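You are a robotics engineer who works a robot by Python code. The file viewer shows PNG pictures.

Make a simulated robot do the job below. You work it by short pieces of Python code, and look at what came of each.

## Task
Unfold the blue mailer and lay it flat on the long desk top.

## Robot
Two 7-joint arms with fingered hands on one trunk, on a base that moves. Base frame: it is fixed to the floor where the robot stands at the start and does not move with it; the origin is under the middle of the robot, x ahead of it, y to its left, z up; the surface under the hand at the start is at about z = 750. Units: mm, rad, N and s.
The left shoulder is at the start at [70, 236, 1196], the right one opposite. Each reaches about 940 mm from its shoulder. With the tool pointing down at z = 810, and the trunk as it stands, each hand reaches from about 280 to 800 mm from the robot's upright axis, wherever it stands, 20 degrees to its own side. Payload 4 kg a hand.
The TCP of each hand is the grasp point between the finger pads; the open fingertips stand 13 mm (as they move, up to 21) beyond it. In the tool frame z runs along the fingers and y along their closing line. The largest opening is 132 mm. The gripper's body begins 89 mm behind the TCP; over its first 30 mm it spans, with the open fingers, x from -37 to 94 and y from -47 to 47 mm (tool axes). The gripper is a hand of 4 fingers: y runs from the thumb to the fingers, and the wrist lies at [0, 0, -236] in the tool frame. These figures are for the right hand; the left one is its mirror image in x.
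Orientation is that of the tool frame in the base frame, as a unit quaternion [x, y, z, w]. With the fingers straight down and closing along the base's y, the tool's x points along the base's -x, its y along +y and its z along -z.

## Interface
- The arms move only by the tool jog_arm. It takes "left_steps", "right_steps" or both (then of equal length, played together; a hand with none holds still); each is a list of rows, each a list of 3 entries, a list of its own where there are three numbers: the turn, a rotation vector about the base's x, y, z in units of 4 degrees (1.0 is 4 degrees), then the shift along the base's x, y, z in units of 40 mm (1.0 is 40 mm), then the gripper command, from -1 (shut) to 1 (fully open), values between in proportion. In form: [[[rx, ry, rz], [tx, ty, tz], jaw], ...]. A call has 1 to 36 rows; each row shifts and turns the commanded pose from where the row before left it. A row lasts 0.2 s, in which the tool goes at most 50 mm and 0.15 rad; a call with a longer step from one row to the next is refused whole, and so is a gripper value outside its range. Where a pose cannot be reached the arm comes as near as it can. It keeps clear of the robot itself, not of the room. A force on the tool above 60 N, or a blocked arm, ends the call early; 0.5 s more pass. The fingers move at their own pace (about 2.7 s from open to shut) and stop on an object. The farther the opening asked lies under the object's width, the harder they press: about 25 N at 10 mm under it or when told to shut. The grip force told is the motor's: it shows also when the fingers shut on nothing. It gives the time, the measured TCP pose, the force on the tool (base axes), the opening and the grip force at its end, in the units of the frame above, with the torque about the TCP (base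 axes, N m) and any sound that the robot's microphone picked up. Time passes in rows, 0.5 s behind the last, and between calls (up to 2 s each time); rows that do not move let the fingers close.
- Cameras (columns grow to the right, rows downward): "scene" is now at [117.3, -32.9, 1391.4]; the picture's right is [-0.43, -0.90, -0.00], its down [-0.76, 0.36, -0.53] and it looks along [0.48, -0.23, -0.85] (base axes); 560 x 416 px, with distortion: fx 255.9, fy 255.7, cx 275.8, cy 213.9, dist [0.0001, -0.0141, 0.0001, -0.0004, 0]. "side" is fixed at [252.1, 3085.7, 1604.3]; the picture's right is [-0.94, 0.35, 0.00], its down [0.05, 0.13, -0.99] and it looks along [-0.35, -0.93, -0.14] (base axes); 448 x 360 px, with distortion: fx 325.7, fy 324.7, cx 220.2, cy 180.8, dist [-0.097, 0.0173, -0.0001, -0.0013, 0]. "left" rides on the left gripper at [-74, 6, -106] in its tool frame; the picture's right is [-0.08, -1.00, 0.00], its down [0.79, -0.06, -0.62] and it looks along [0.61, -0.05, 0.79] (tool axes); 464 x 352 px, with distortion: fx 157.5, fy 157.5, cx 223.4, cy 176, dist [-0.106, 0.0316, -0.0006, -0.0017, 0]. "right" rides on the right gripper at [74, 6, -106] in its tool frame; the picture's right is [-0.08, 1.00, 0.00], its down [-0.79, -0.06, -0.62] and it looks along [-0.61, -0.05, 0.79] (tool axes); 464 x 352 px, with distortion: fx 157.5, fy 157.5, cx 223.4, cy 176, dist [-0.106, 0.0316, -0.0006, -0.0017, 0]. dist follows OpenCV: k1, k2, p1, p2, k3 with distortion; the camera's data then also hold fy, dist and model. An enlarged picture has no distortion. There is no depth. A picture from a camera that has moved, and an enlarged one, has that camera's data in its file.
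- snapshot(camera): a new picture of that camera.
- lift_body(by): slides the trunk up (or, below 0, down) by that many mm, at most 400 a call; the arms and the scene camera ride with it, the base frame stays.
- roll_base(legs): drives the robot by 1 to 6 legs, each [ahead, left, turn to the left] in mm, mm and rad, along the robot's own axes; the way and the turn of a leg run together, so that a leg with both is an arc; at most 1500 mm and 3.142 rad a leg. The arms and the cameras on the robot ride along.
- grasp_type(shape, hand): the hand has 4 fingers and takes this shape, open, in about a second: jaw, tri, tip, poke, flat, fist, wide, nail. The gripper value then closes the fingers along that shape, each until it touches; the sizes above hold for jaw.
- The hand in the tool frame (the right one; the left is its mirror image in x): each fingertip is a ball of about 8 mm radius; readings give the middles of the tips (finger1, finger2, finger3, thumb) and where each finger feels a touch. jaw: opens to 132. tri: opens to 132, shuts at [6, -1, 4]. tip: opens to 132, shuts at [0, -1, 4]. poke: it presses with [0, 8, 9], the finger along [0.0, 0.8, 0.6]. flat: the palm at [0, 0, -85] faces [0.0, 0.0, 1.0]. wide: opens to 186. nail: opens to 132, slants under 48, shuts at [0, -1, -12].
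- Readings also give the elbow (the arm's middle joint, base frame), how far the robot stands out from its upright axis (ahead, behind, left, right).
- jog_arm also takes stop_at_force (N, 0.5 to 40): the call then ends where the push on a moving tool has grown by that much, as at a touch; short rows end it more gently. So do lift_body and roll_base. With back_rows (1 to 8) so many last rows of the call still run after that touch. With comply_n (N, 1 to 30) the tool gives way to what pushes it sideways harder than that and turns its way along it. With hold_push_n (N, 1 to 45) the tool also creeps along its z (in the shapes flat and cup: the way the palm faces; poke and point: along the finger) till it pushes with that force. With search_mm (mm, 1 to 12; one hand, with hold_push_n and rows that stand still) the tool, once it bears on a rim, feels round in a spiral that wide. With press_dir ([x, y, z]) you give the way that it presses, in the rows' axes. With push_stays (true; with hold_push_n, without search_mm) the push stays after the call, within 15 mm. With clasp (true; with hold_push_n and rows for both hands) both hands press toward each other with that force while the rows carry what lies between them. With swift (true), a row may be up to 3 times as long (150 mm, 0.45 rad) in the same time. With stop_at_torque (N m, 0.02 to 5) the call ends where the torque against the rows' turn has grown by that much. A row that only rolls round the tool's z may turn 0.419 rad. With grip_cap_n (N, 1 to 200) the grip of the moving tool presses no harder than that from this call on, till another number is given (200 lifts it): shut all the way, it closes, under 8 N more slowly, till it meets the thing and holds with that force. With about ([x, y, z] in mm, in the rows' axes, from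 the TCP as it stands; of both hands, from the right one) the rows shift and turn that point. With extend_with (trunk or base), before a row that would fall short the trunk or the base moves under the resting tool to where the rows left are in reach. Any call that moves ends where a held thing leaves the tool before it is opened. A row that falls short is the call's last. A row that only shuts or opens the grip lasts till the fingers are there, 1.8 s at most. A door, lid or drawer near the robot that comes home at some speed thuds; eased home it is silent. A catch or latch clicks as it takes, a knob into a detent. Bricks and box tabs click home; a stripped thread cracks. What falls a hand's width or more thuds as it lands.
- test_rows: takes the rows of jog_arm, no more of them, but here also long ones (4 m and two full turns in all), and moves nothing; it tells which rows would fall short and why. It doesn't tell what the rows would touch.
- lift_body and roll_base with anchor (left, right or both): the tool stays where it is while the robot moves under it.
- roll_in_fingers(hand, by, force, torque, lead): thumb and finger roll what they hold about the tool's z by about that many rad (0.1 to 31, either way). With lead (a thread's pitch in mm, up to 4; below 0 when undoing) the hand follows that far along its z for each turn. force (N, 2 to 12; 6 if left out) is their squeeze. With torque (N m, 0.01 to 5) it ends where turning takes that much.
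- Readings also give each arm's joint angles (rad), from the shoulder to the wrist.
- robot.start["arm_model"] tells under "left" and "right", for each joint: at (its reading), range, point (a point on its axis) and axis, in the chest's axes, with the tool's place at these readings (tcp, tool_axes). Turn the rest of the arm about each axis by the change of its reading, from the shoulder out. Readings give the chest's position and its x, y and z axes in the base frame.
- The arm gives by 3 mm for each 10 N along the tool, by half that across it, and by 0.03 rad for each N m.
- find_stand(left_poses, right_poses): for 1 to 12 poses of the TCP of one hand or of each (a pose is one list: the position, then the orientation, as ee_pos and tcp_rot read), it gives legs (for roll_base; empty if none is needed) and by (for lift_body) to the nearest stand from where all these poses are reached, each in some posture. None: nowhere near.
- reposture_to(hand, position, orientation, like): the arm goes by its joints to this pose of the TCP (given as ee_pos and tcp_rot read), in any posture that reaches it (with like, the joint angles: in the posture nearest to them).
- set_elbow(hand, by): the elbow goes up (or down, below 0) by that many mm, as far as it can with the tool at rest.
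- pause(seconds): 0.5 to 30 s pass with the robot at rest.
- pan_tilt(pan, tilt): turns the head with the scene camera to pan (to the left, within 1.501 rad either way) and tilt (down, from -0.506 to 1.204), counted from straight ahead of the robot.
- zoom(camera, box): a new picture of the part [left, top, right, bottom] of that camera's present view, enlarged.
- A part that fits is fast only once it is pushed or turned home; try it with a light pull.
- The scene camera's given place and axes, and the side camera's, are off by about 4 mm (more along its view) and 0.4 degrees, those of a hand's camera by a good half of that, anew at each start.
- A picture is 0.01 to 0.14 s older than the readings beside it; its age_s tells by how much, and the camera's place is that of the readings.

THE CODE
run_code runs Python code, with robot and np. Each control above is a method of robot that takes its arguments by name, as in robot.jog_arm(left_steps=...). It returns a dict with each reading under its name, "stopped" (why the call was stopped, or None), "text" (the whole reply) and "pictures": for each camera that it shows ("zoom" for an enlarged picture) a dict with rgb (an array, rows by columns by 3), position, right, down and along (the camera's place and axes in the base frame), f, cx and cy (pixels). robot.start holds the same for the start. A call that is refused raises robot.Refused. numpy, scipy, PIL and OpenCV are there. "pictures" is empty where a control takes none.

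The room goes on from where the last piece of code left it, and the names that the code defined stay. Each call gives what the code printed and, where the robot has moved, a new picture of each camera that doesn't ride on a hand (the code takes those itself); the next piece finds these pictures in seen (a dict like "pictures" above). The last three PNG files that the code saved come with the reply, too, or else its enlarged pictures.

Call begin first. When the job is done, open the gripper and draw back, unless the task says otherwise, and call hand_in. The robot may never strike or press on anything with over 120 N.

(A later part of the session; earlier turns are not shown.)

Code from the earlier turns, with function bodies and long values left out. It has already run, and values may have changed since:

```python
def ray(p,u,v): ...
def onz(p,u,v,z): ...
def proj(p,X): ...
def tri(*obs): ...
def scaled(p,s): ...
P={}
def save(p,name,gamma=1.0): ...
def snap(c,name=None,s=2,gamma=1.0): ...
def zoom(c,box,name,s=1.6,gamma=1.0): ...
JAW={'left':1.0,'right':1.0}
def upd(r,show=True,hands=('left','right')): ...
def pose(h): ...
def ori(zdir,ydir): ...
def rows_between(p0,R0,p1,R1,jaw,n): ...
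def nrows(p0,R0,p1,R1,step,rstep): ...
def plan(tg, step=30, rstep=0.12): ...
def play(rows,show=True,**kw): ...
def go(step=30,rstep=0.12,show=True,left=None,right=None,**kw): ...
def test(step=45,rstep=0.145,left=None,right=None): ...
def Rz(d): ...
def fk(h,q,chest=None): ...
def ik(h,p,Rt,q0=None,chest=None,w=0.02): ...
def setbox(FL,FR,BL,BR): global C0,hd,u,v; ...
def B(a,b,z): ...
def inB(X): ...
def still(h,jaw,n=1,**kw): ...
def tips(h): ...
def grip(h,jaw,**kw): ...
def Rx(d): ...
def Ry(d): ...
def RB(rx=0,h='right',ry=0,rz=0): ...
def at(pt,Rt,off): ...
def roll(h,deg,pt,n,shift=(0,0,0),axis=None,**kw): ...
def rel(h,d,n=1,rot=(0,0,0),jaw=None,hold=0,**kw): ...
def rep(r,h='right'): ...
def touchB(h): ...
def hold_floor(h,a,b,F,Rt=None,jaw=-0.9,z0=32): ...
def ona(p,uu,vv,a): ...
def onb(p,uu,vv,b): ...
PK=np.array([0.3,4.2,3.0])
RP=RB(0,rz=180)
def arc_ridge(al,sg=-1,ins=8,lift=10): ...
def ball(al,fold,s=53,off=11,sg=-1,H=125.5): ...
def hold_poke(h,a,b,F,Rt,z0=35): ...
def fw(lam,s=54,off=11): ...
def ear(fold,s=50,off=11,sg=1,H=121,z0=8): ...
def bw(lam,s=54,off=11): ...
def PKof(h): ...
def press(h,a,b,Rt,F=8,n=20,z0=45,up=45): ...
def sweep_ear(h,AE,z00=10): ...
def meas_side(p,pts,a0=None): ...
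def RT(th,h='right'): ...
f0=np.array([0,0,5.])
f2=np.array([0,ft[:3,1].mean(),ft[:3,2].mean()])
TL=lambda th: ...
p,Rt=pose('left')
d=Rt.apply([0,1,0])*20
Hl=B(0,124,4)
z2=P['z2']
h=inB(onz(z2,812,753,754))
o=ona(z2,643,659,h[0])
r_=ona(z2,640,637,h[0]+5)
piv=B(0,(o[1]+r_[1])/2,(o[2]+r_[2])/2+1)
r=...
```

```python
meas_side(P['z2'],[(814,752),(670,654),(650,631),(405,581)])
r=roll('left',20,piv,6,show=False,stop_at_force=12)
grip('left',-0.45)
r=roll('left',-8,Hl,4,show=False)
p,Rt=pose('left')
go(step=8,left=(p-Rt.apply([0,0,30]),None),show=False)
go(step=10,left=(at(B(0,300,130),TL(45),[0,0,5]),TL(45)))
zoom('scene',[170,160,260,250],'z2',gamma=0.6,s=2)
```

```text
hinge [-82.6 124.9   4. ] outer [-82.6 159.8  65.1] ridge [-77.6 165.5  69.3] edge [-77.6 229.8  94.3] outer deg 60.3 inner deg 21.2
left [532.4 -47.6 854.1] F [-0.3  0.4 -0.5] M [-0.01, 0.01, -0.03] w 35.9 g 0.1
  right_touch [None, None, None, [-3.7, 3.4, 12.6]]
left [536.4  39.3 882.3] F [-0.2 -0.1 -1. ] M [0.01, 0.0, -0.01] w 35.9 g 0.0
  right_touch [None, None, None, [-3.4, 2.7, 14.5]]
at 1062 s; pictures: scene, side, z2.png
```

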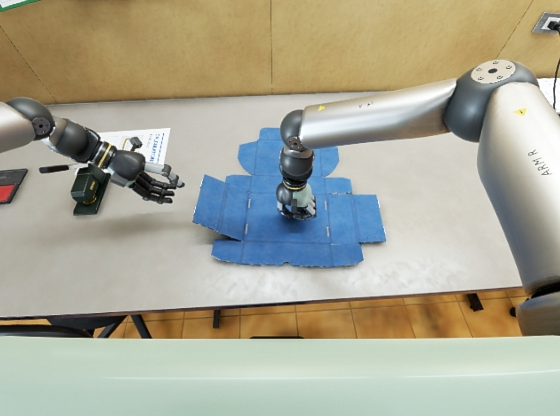

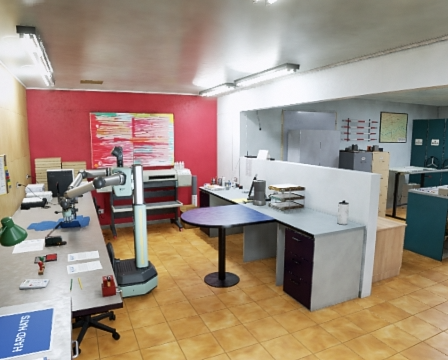

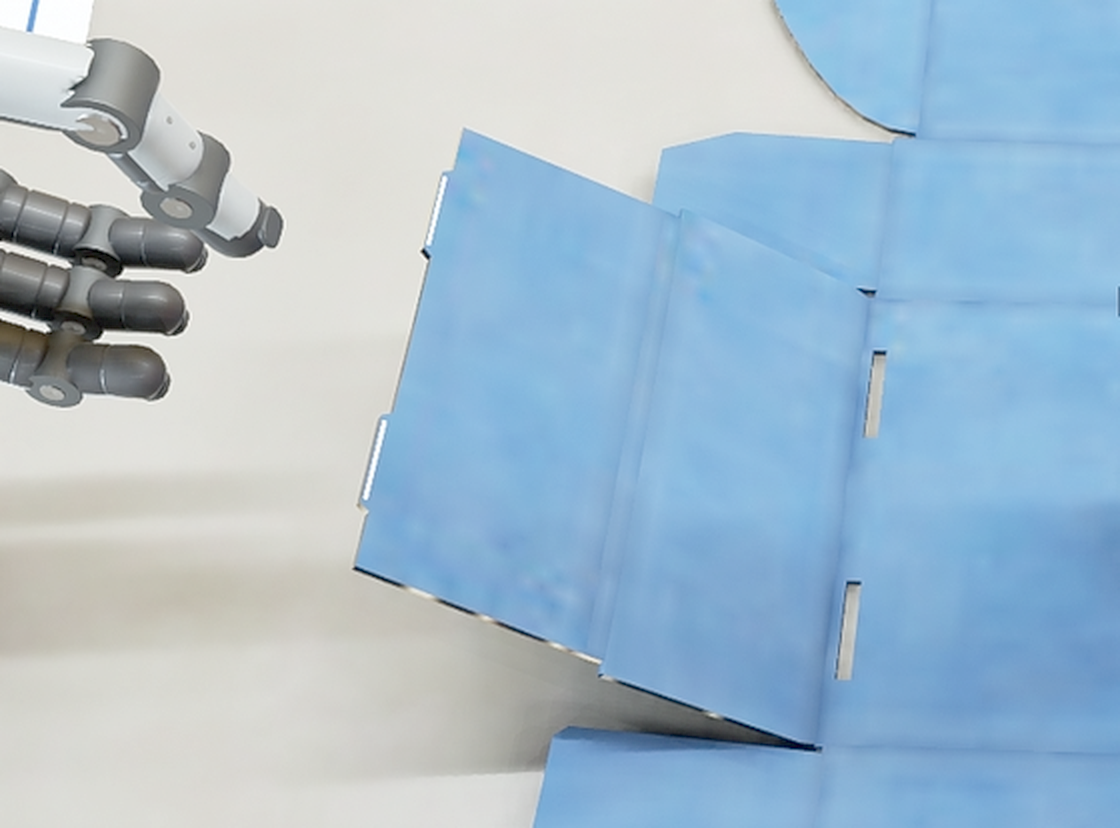

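```python
meas_side(P['z2'],[(812,748),(601,676),(585,657),(354,569)])
go(step=15,left=(at(B(0,260,150),TL(5),f0),TL(5),-0.9),show=False)
grip('left',-0.9)
go(step=8,left=[(at(B(0,215,115),TL(0),f0),TL(0)),(at(B(0,228,80),TL(0),f0),TL(0)),(at(B(0,245,45),TL(0),f0),TL(0)),(at(B(0,250,22),TL(0),f0),TL(0))],stop_at_force=6,show=False)
r=play({'left':[[[0,0,0],[0,0,0],-0.9]]*20},show=False,hold_push_n=8,press_dir=[0,0,-1],push_stays=True); rep(r,'left')
r=robot.pause(seconds=15); upd(r,False)
rel('left',[0,0,40],7,show=False)
go(step=20,left=(at(B(0,330,150),TL(10),f0),TL(10)),show=False)
zoom('scene',[175,180,255,250],'z2',gamma=0.6,s=2)
zoom('side',[20,185,115,250],'z3',gamma=0.6,s=2)
```

```text
hinge [-83.3 124.7   4. ] outer [-83.3 181.7  47.6] ridge [-78.3 186.8  49.7] edge [-78.3 241.7  97.2] outer deg 37.4 inner deg 40.9
left [533.8  -0.4 906.5] F [-0.1  0.9  0.1] M [0.01, -0.02, 0.0] w 6.5 g 0.1
  right_touch [None, None, None, [-2.8, 3.6, 14.4]]
[ -1.  250.3  17.7] F [-0.04, 0.63, 6.44] M [-0.07, -0.01, -0.04] w 6.1
at 1096 s; pictures: scene, side, z2.png, z3.png
```

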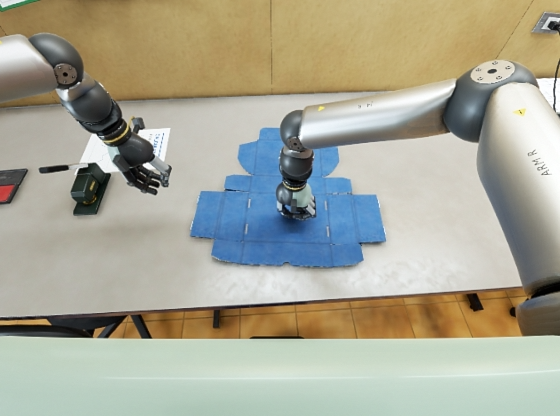

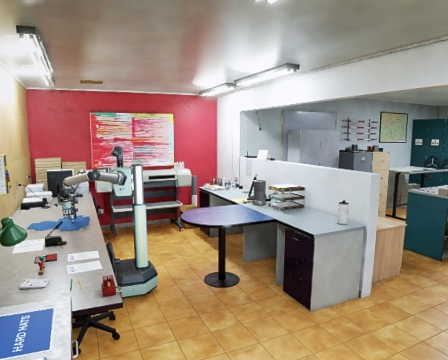

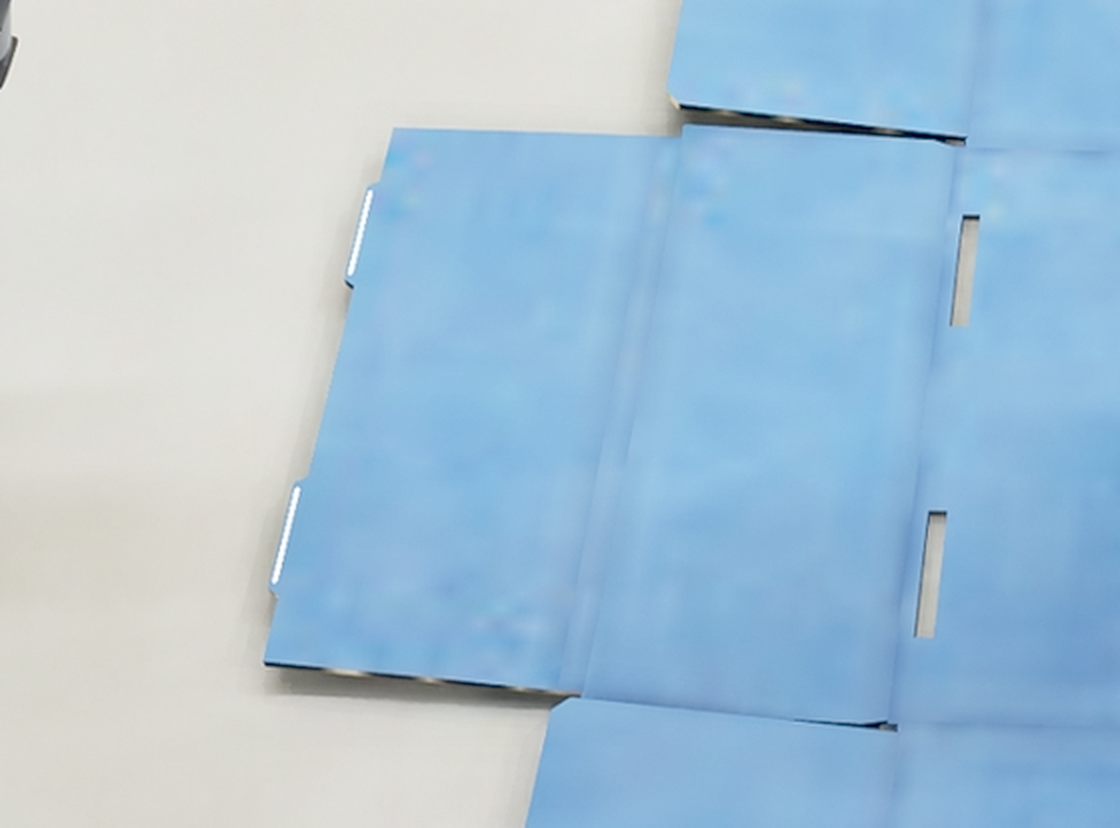

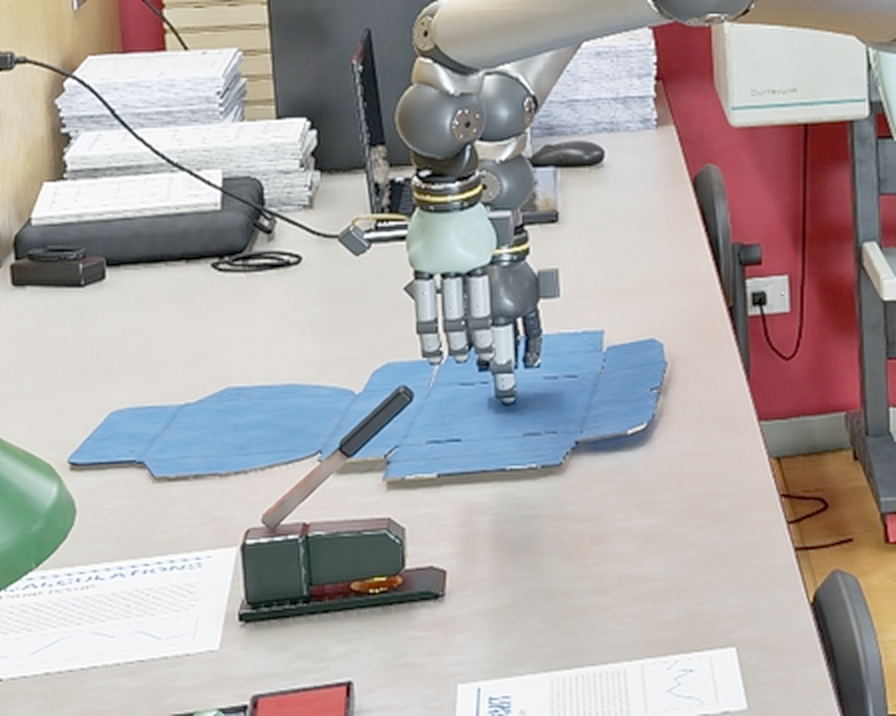

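```python
meas_side(P['z2'],[(886,723),(582,695),(560,690),(264,662)])
rel('right',[0,0,25],5,show=False)
go(step=20,right=[(at(B(0,-15,110),RP,PK),RP),(at(B(-60,-330,150),RP,PK),RP)],show=False)
r=robot.grasp_type(shape='jaw',hand='right'); upd(r,False); JAW['right']=1
grip('right',-0.5)
test(right=(B(-150,-340,85),RT(70)))
go(step=20,rstep=0.1,right=(B(-150,-340,85),RT(70)))
snap('right',gamma=0.8)
zoom('scene',[175,110,400,285],'z2',gamma=0.6,s=2.4)
```

```text
hinge [-82.6 124.1   4. ] outer [-82.6 195.1  14.4] ridge [-77.6 202.7   6.8] edge [-77.6 271.1  17.2] outer deg 8.4 inner deg 8.7
right [ 456.2 -586.4  903. ] F [-0.7 -1.  -2. ] M [-0.01, 0.03, 0.04] w 33.5 g 0.0
9 rows: every row is in reach
right fingertips at the last pose, as now bent (base frame): [[389.0, -600.0, 810.0], [366.0, -599.0, 810.0], [343.0, -599.0, 810.0], [367.0, -583.0, 858.0]]
right [ 366.2 -595.7  835.3] F [-0.4  0.2  0.1] M [-0.02, 0.02, 0.02] w 33.5 g 0.1
at 1110 s; pictures: scene, side, right.png, z2.png
```

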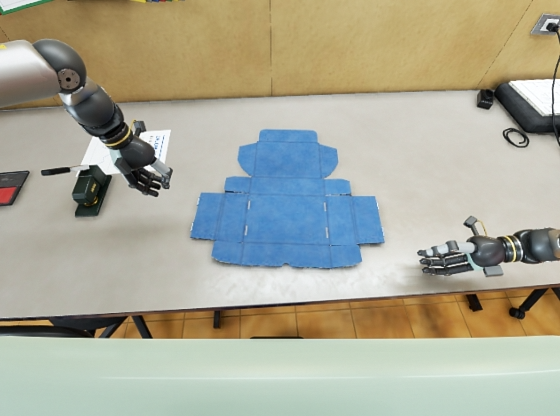

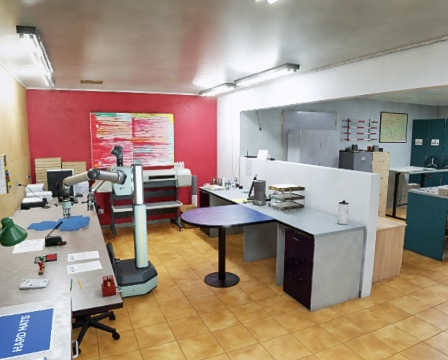

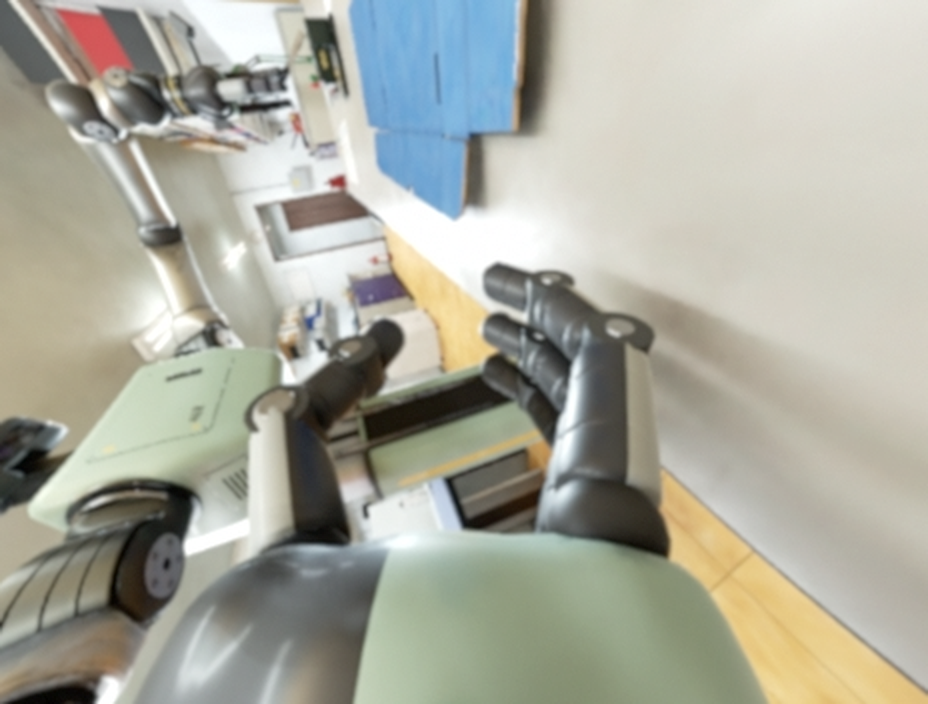

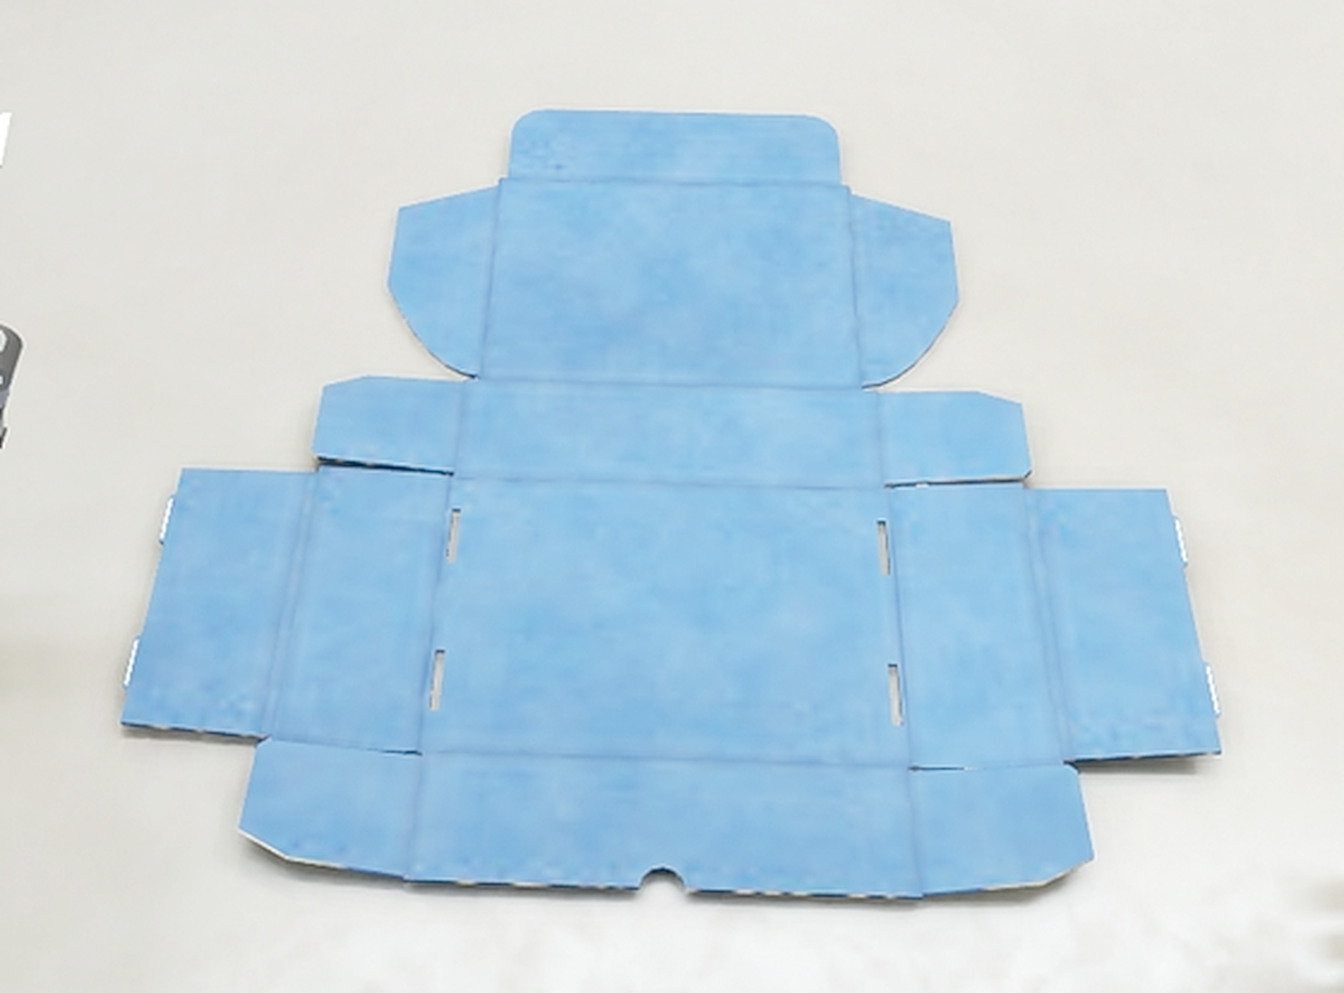

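```python
P['top']=P['z2']
zoom('right',[165,0,285,120],'z1',gamma=0.8,s=2.6)
go(step=20,rstep=0.1,right=(B(90,-350,85),RT(70)))
zoom('right',[150,0,300,200],'z3',gamma=0.8,s=2.6)
```

```text
right [ 606.8 -614.8  835.8] F [0.4 0.2 0.2] M [0.03, 0.01, 0.04] w 33.5 g 0.1
at 1114 s; pictures: scene, side, z1.png, z3.png
```

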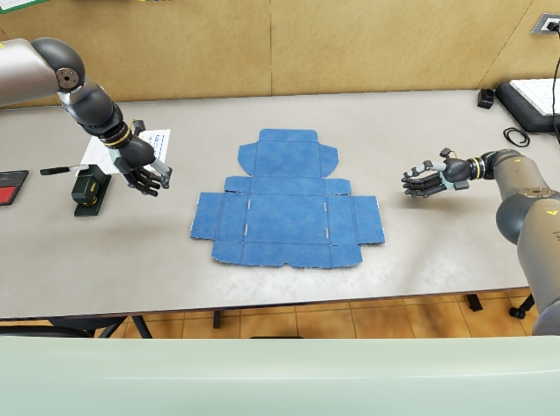

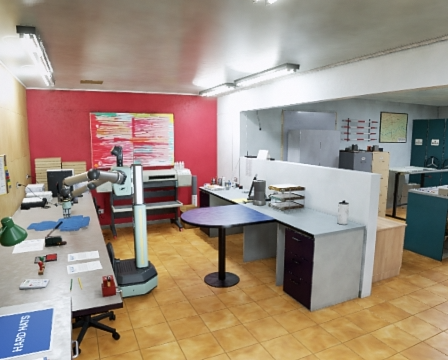

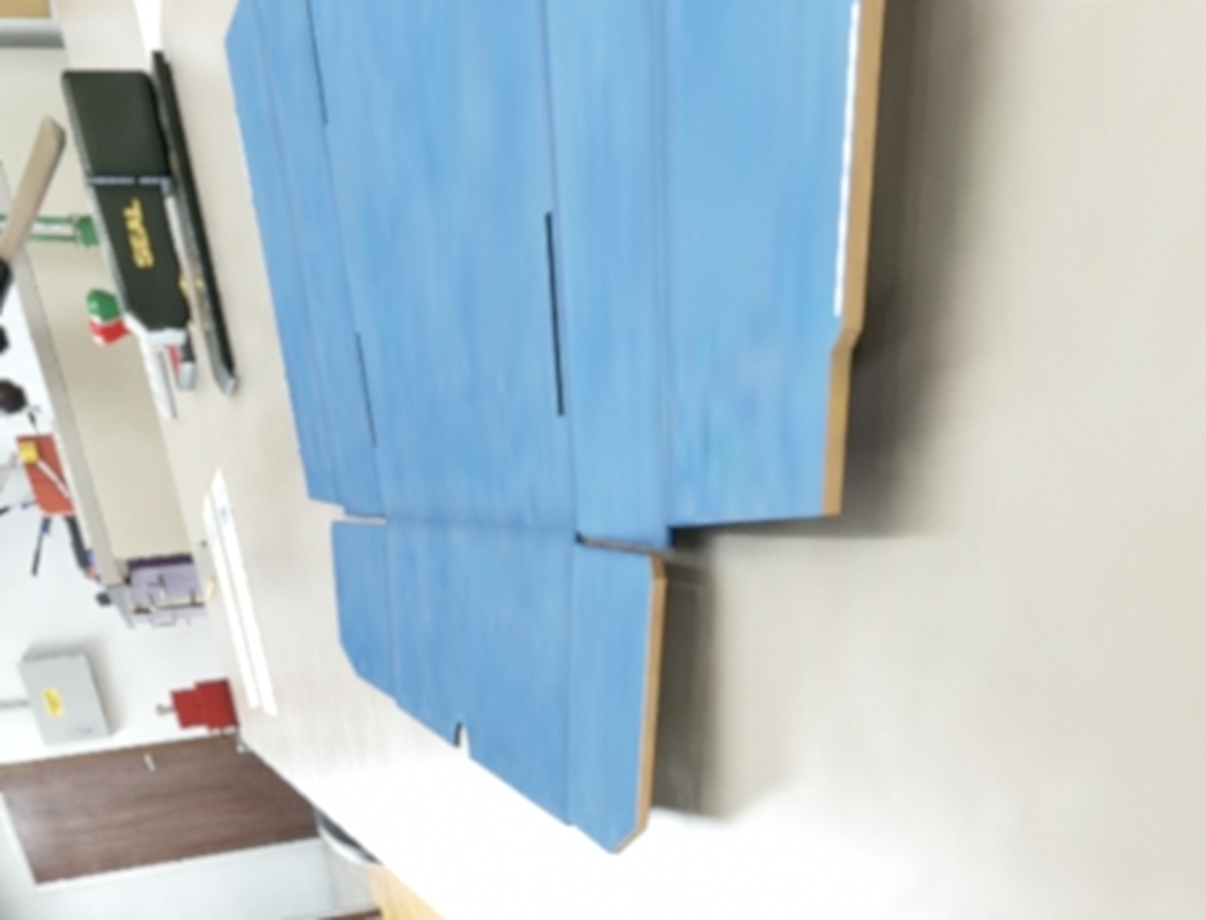

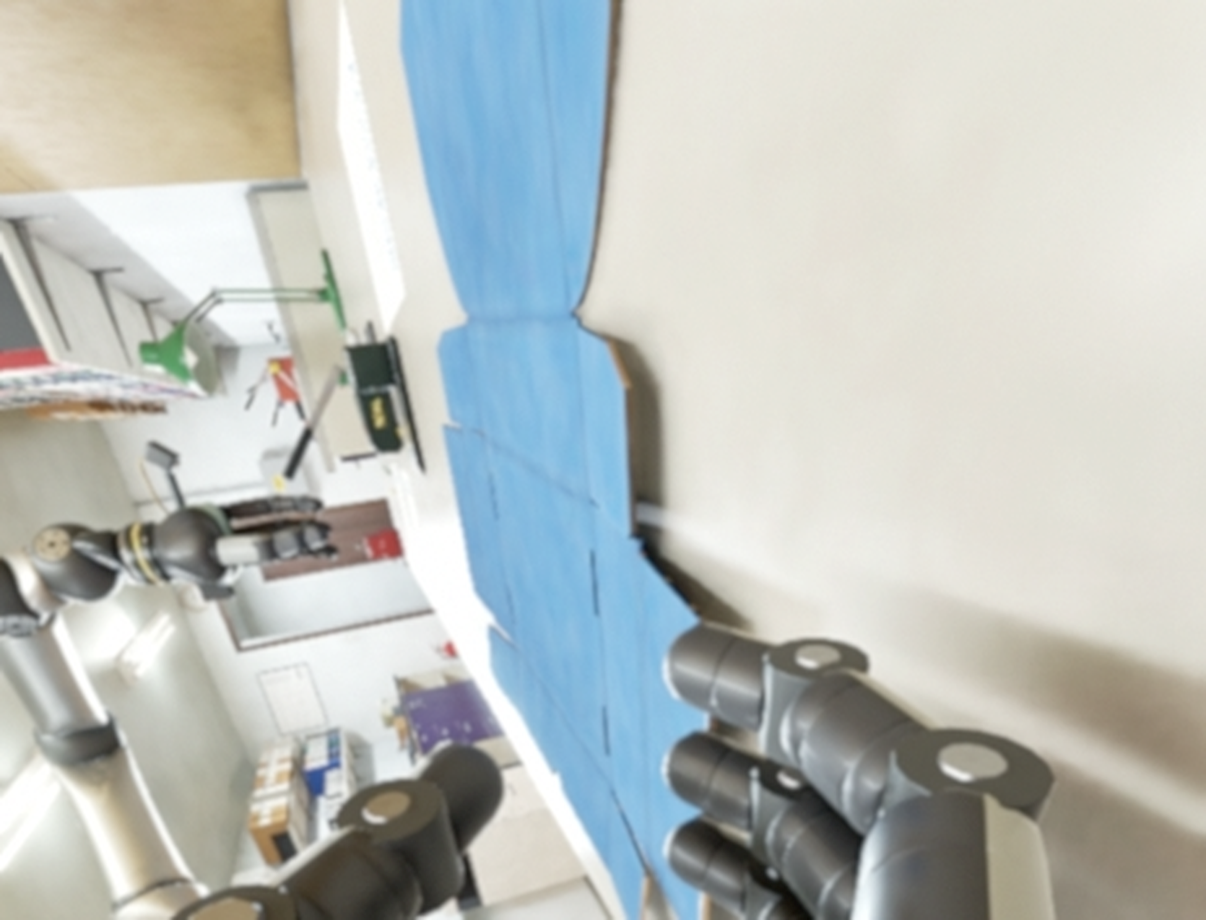

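```python
T,z1,z3=P['top'],P['z1'],P['z3']
def t2(n,a,b):
    X,e=tri(a,b); print(n,inB(X),e)
t2('slot FR near',(T,896,725),(z1,562,414))
t2('slot FR far',(T,893,664),(z1,549,212))
t2('slot FL near',(T,434,711),(z1,374,446))
t2('front wall R corner',(T,921,896),(z1,570,824))
t2('front wall L corner',(T,405,880),(z1,396,703))
t2('ear FR tip',(T,1094,856),(z1,637,827))
t2('ear FR inner',(T,1078,772),(z1,653,575))
t2('ear FL tip',(T,239,827),(z1,341,645))
t2('inner R front',(T,1221,751),(z1,823,513))
t2('inner L front',(T,122,721),(z1,309,497))
t2('slot BR far',(T,882,520),(z3,593,548))
t2('ear BR tip',(T,1022,404),(z3,626,388))
t2('ear BR in',(T,1030,471),(z3,631,530))
t2('ear BL tip',(T,325,386),(z3,439,346))
t2('lid hinge R',(T,866,387),(z3,574,315))
```

```text
slot FR near [ -63.8 -118.2    6.9] [1.7, 1.7]
slot FR far [ -28.7 -119.1    7.3] [1.9, 1.9]
slot FL near [-62.1 116.9   7.1] [1.0, 1.0]
front wall R corner [-156.8 -121.8   14.1] [1.6, 1.6]
front wall L corner [-155.2  121.1   14.1] [0.6, 0.6]
ear FR tip [-138.9 -202.1   24.8] [1.7, 1.7]
ear FR inner [ -92.7 -202.5   19.2] [1.2, 1.2]
ear FL tip [-136.3  200.8   23.2] [2.1, 2.1]
inner R front [ -81.7 -273.1   22.5] [2.0, 2.0]
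inner L front [-76.8 271.7  14.7] [1.4, 1.4]
slot BR far [  66.1 -120.4    5.9] [0.0, 0.0]
ear BR tip [ 141.  -204.3   18.1] [0.5, 0.5]
ear BR in [  94.3 -202.9   17.4] [0.4, 0.4]
ear BL tip [145.9 199.4  14.3] [0.4, 0.4]
lid hinge R [ 161.1 -118.     5.9] [0.8, 0.8]
at 1114 s; pictures: none, as the robot has not moved
```

```python
go(step=20,rstep=0.12,right=(at(B(-40,-300,130),RT(0),f0),RT(0),-0.9),left=(at(B(-40,290,130),TL(0),f0),TL(0),-0.9),show=False)
grip('right',-0.9)
def press2(L,Rr,T=30,F=6):
    go(step=20,show=False,left=(at(B(*L,60),TL(0),f0),TL(0)),right=(at(B(*Rr,60),RT(0),f0),RT(0)))
    for h,pt,Rt in (('left',L,TL(0)),('right',Rr,RT(0))):
        go(step=6,show=False,**{h:(at(B(*pt,22),Rt,f0),Rt)})
        go(step=2.5,show=False,stop_at_force=3,**{h:(at(B(*pt,11),Rt,f0),Rt)})
        r=play({h:[[[0,0,0],[0,0,0],-0.9]]*6},show=False,hold_push_n=F,press_dir=[0,0,-1],push_stays=True); rep(r,h)
    r=robot.pause(seconds=T); upd(r,False)
    play({h:[[[0,0,0],[0,0,0.15],-0.9]]*8 for h in ('left','right')},show=False)
press2((-118,168),(-118,-170))
press2((0,250),(0,-252))
press2((122,168),(122,-170))
go(step=20,left=(at(B(-40,330,230),TL(0),f0),TL(0)),right=(at(B(-40,-340,230),RT(0),f0),RT(0)))
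zoom('scene',[175,110,400,285],'z2',gamma=0.6,s=2.4)
zoom('side',[20,185,115,250],'z3',gamma=0.6,s=2)
```

```text
right [ 476.5 -557.4  885.2] F [-0.1 -0.5 -0.1] M [0.01, -0.02, 0.02] w 6.8 g 0.0
[-117.6  166.9   16.3] F [-0.07, -0.24, 5.4] M [-0.06, 0.02, 0.02] w 7.2  
[-117.8 -169.7   18. ] F [-0.53, 0.4, 5.5] M [0.07, -0.03, 0.01] w 6.6  
[  0.2 250.   17.3] F [-0.71, 0.66, 5.24] M [0.0, 0.13, -0.04] w 8.1  
[  -1.  -253.1   16.4] F [-0.12, 0.4, 4.76] M [0.08, 0.04, 0.01] w 7.0  
[122.5 167.2  17.2] F [-0.37, -0.5, 4.98] M [-0.08, 0.02, 0.0] w 7.2  
[ 122.1 -171.4   17.2] F [-1.37, -0.55, 5.39] M [0.06, 0.04, 0.06] w 6.4  
left [497.6  69.5 984.9] F [-0.3 -0.2  0.7] M [-0.02, 0.02, 0.0] w 7.5 g 0.1
right [ 475.2 -599.4  985.1] F [0.  0.8 0.4] M [0.04, -0.01, -0.02] w 7.0 g 0.1
at 1256 s; pictures: scene, side, z2.png, z3.png
```

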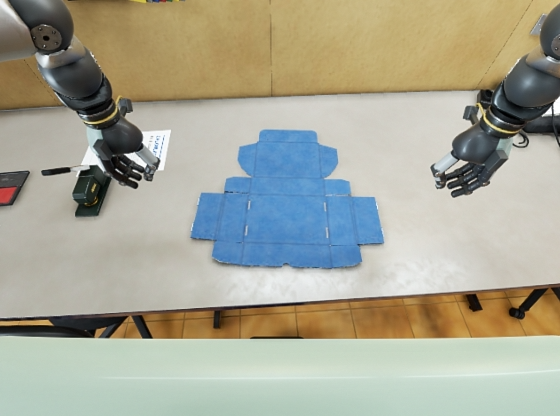

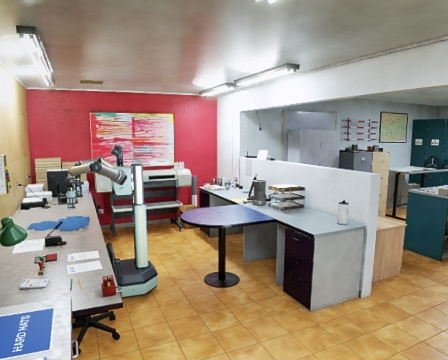

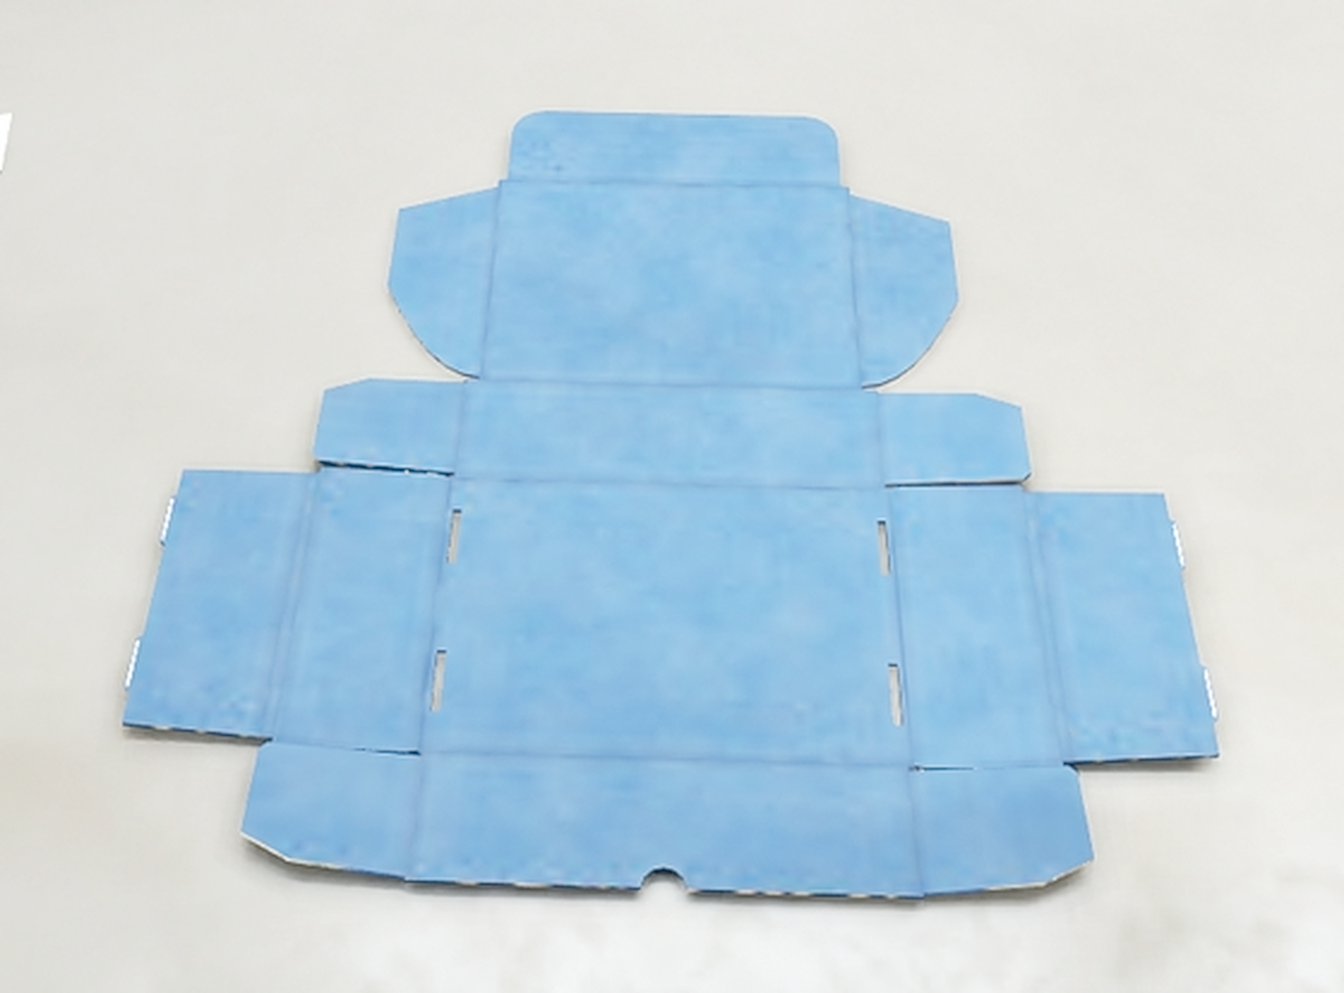

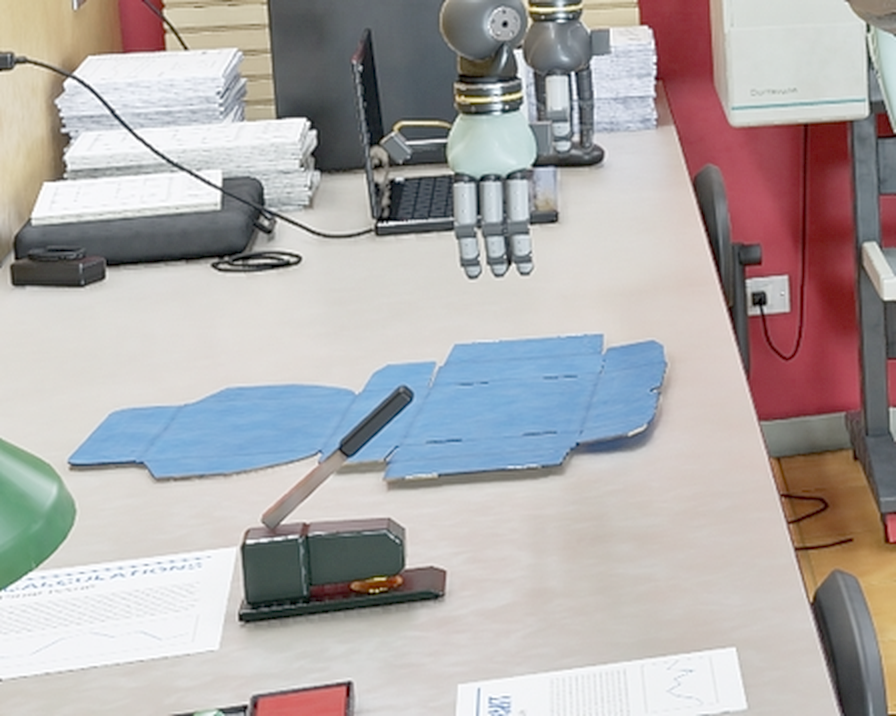

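```python
r = robot.jog_arm(left_steps=[[[0,0,0],[0,0,0.5],1]]*3+[[[0,0,0],[0,0,0],1]]*12,
                  right_steps=[[[0,0,0],[0,0,0.5],1]]*3+[[[0,0,0],[0,0,0],1]]*12)
print(r['text'])
r = robot.pause(seconds=10)
print(r['text'])
```

```text
clock: 1259.0
left_ee_pos: [497.2, 68.7, 1042.6]
left_tcp_rot: [0.018, 1.0, 0.0, -0.001]
left_contact_force: [0.4, -0.8, -0.2]
left_mean force: [-0.16, 0.04, 0.12]
left_moment: [0.04, 0.0, -0.02]
left_gripper_width: 131.3
left_gripper_force: 0.0
left_shape: jaw
left_fingertips: [[-24.1, 74.5, 4.5], [0.2, 73.7, 4.8], [23.0, 74.2, 5.6], [-0.3, -76.0, 2.8]]
left_joint angles: [2.388, 0.805, -2.262, 1.906, -1.347, 0.485, -2.217]
left_elbow: [261.1, 244.0, 1392.0]
right_ee_pos: [475.9, -599.1, 1046.5]
right_tcp_rot: [1.0, -0.018, -0.002, -0.003]
right_contact_force: [-0.5, -0.1, 1.0]
right_mean force: [0.1, -0.08, -0.05]
right_moment: [0.02, 0.04, 0.01]
right_gripper_width: 132.1
right_gripper_force: 0.1
right_shape: jaw
right_fingertips: [[22.8, 73.9, 4.3], [0.4, 73.4, 5.6], [-23.2, 73.9, 5.5], [-0.1, -76.7, 4.0]]
right_joint angles: [2.47, 0.979, -2.327, 1.909, -1.456, 0.445, -2.328]
right_elbow: [217.8, -741.2, 1369.3]
left joints allow a turn about the tool's z of: [0.873, -5.236]
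right joints allow a turn about the tool's z of: [5.236, -0.698]
trunk travel left (down, up): [-696.0, 244.0]
robot x, y, heading: [2.1, -227.0, 0.002]
stands out: [598.0, 288.0, 552.0, 595.0]
chest position: [3.8, -232.2, 1215.6]
chest axes: [[1.0, 0.0018, -0.0032], [-0.0018, 1.0, 0.0003], [0.0032, -0.0003, 1.0]]
head pan, tilt: [-0.002, 1.002]
clock: 1269.0
left_ee_pos: [497.2, 68.7, 1042.6]
left_tcp_rot: [0.018, 1.0, 0.0, -0.001]
left_contact_force: [0.4, 0.4, -0.3]
left_mean force: [-0.04, 0.04, 0.0]
left_moment: [0.03, 0.01, -0.01]
left_gripper_width: 131.3
left_gripper_force: 0.1
left_shape: jaw
left_fingertips: [[-24.1, 74.5, 4.5], [0.2, 73.7, 4.8], [23.0, 74.2, 5.6], [-0.3, -76.0, 2.8]]
left_joint angles: [2.388, 0.805, -2.262, 1.906, -1.347, 0.485, -2.217]
left_elbow: [261.1, 244.0, 1392.0]
right_ee_pos: [475.9, -599.1, 1046.5]
right_tcp_rot: [1.0, -0.018, -0.002, -0.003]
right_contact_force: [1.2, -0.1, 0.1]
right_mean force: [0.11, 0.12, 0.17]
right_moment: [0.02, -0.03, 0.02]
right_gripper_width: 132.1
right_gripper_force: 0.1
right_shape: jaw
right_fingertips: [[22.8, 73.9, 4.3], [0.4, 73.4, 5.6], [-23.2, 73.9, 5.5], [-0.1, -76.7, 4.0]]
right_joint angles: [2.47, 0.979, -2.327, 1.909, -1.456, 0.445, -2.328]
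right_elbow: [217.8, -741.2, 1369.3]
trunk travel left (down, up): [-696.0, 244.0]
robot x, y, heading: [2.1, -227.0, 0.002]
stands out: [598.0, 288.0, 552.0, 595.0]
chest position: [3.8, -232.2, 1215.6]
chest axes: [[1.0, 0.0018, -0.0032], [-0.0018, 1.0, 0.0003], [0.0032, -0.0003, 1.0]]
head pan, tilt: [-0.002, 1.002]
at 1269 s; pictures: scene, side
```

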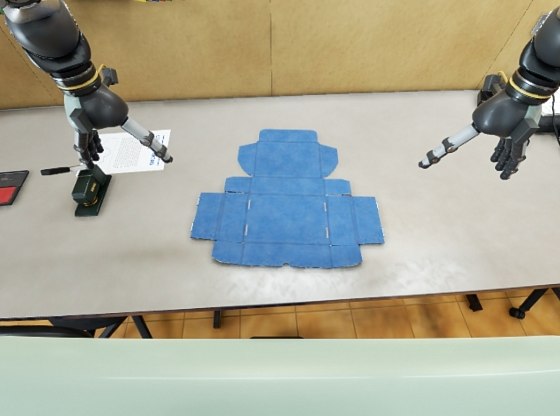

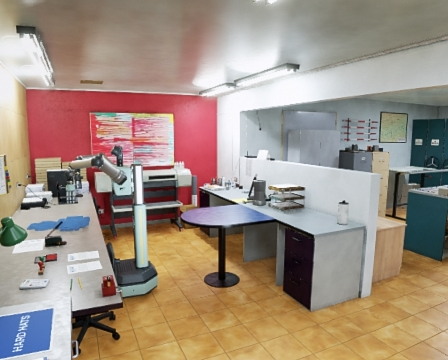

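```python
a = robot.zoom(camera='scene', box=[175,115,400,282])
b = robot.zoom(camera='side', box=[20,195,110,255])
```

```text
at 1269 s; pictures: 907_zoom.png, 908_zoom.png
```

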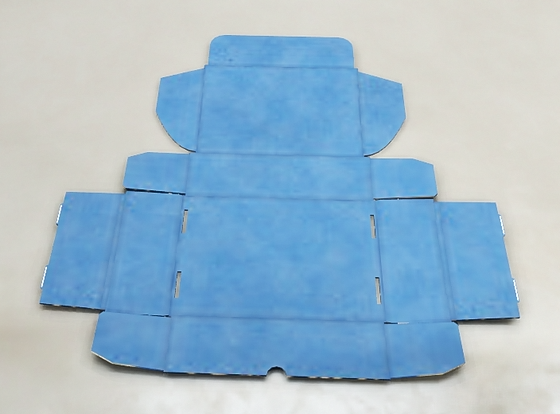

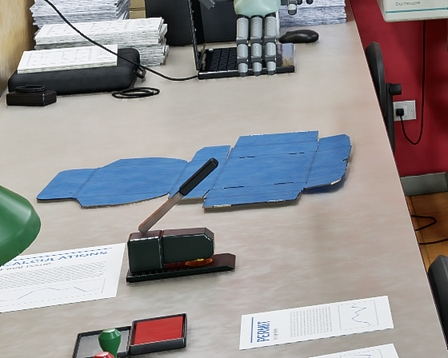

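Request:
hand_in()

```text
Handed in.
```

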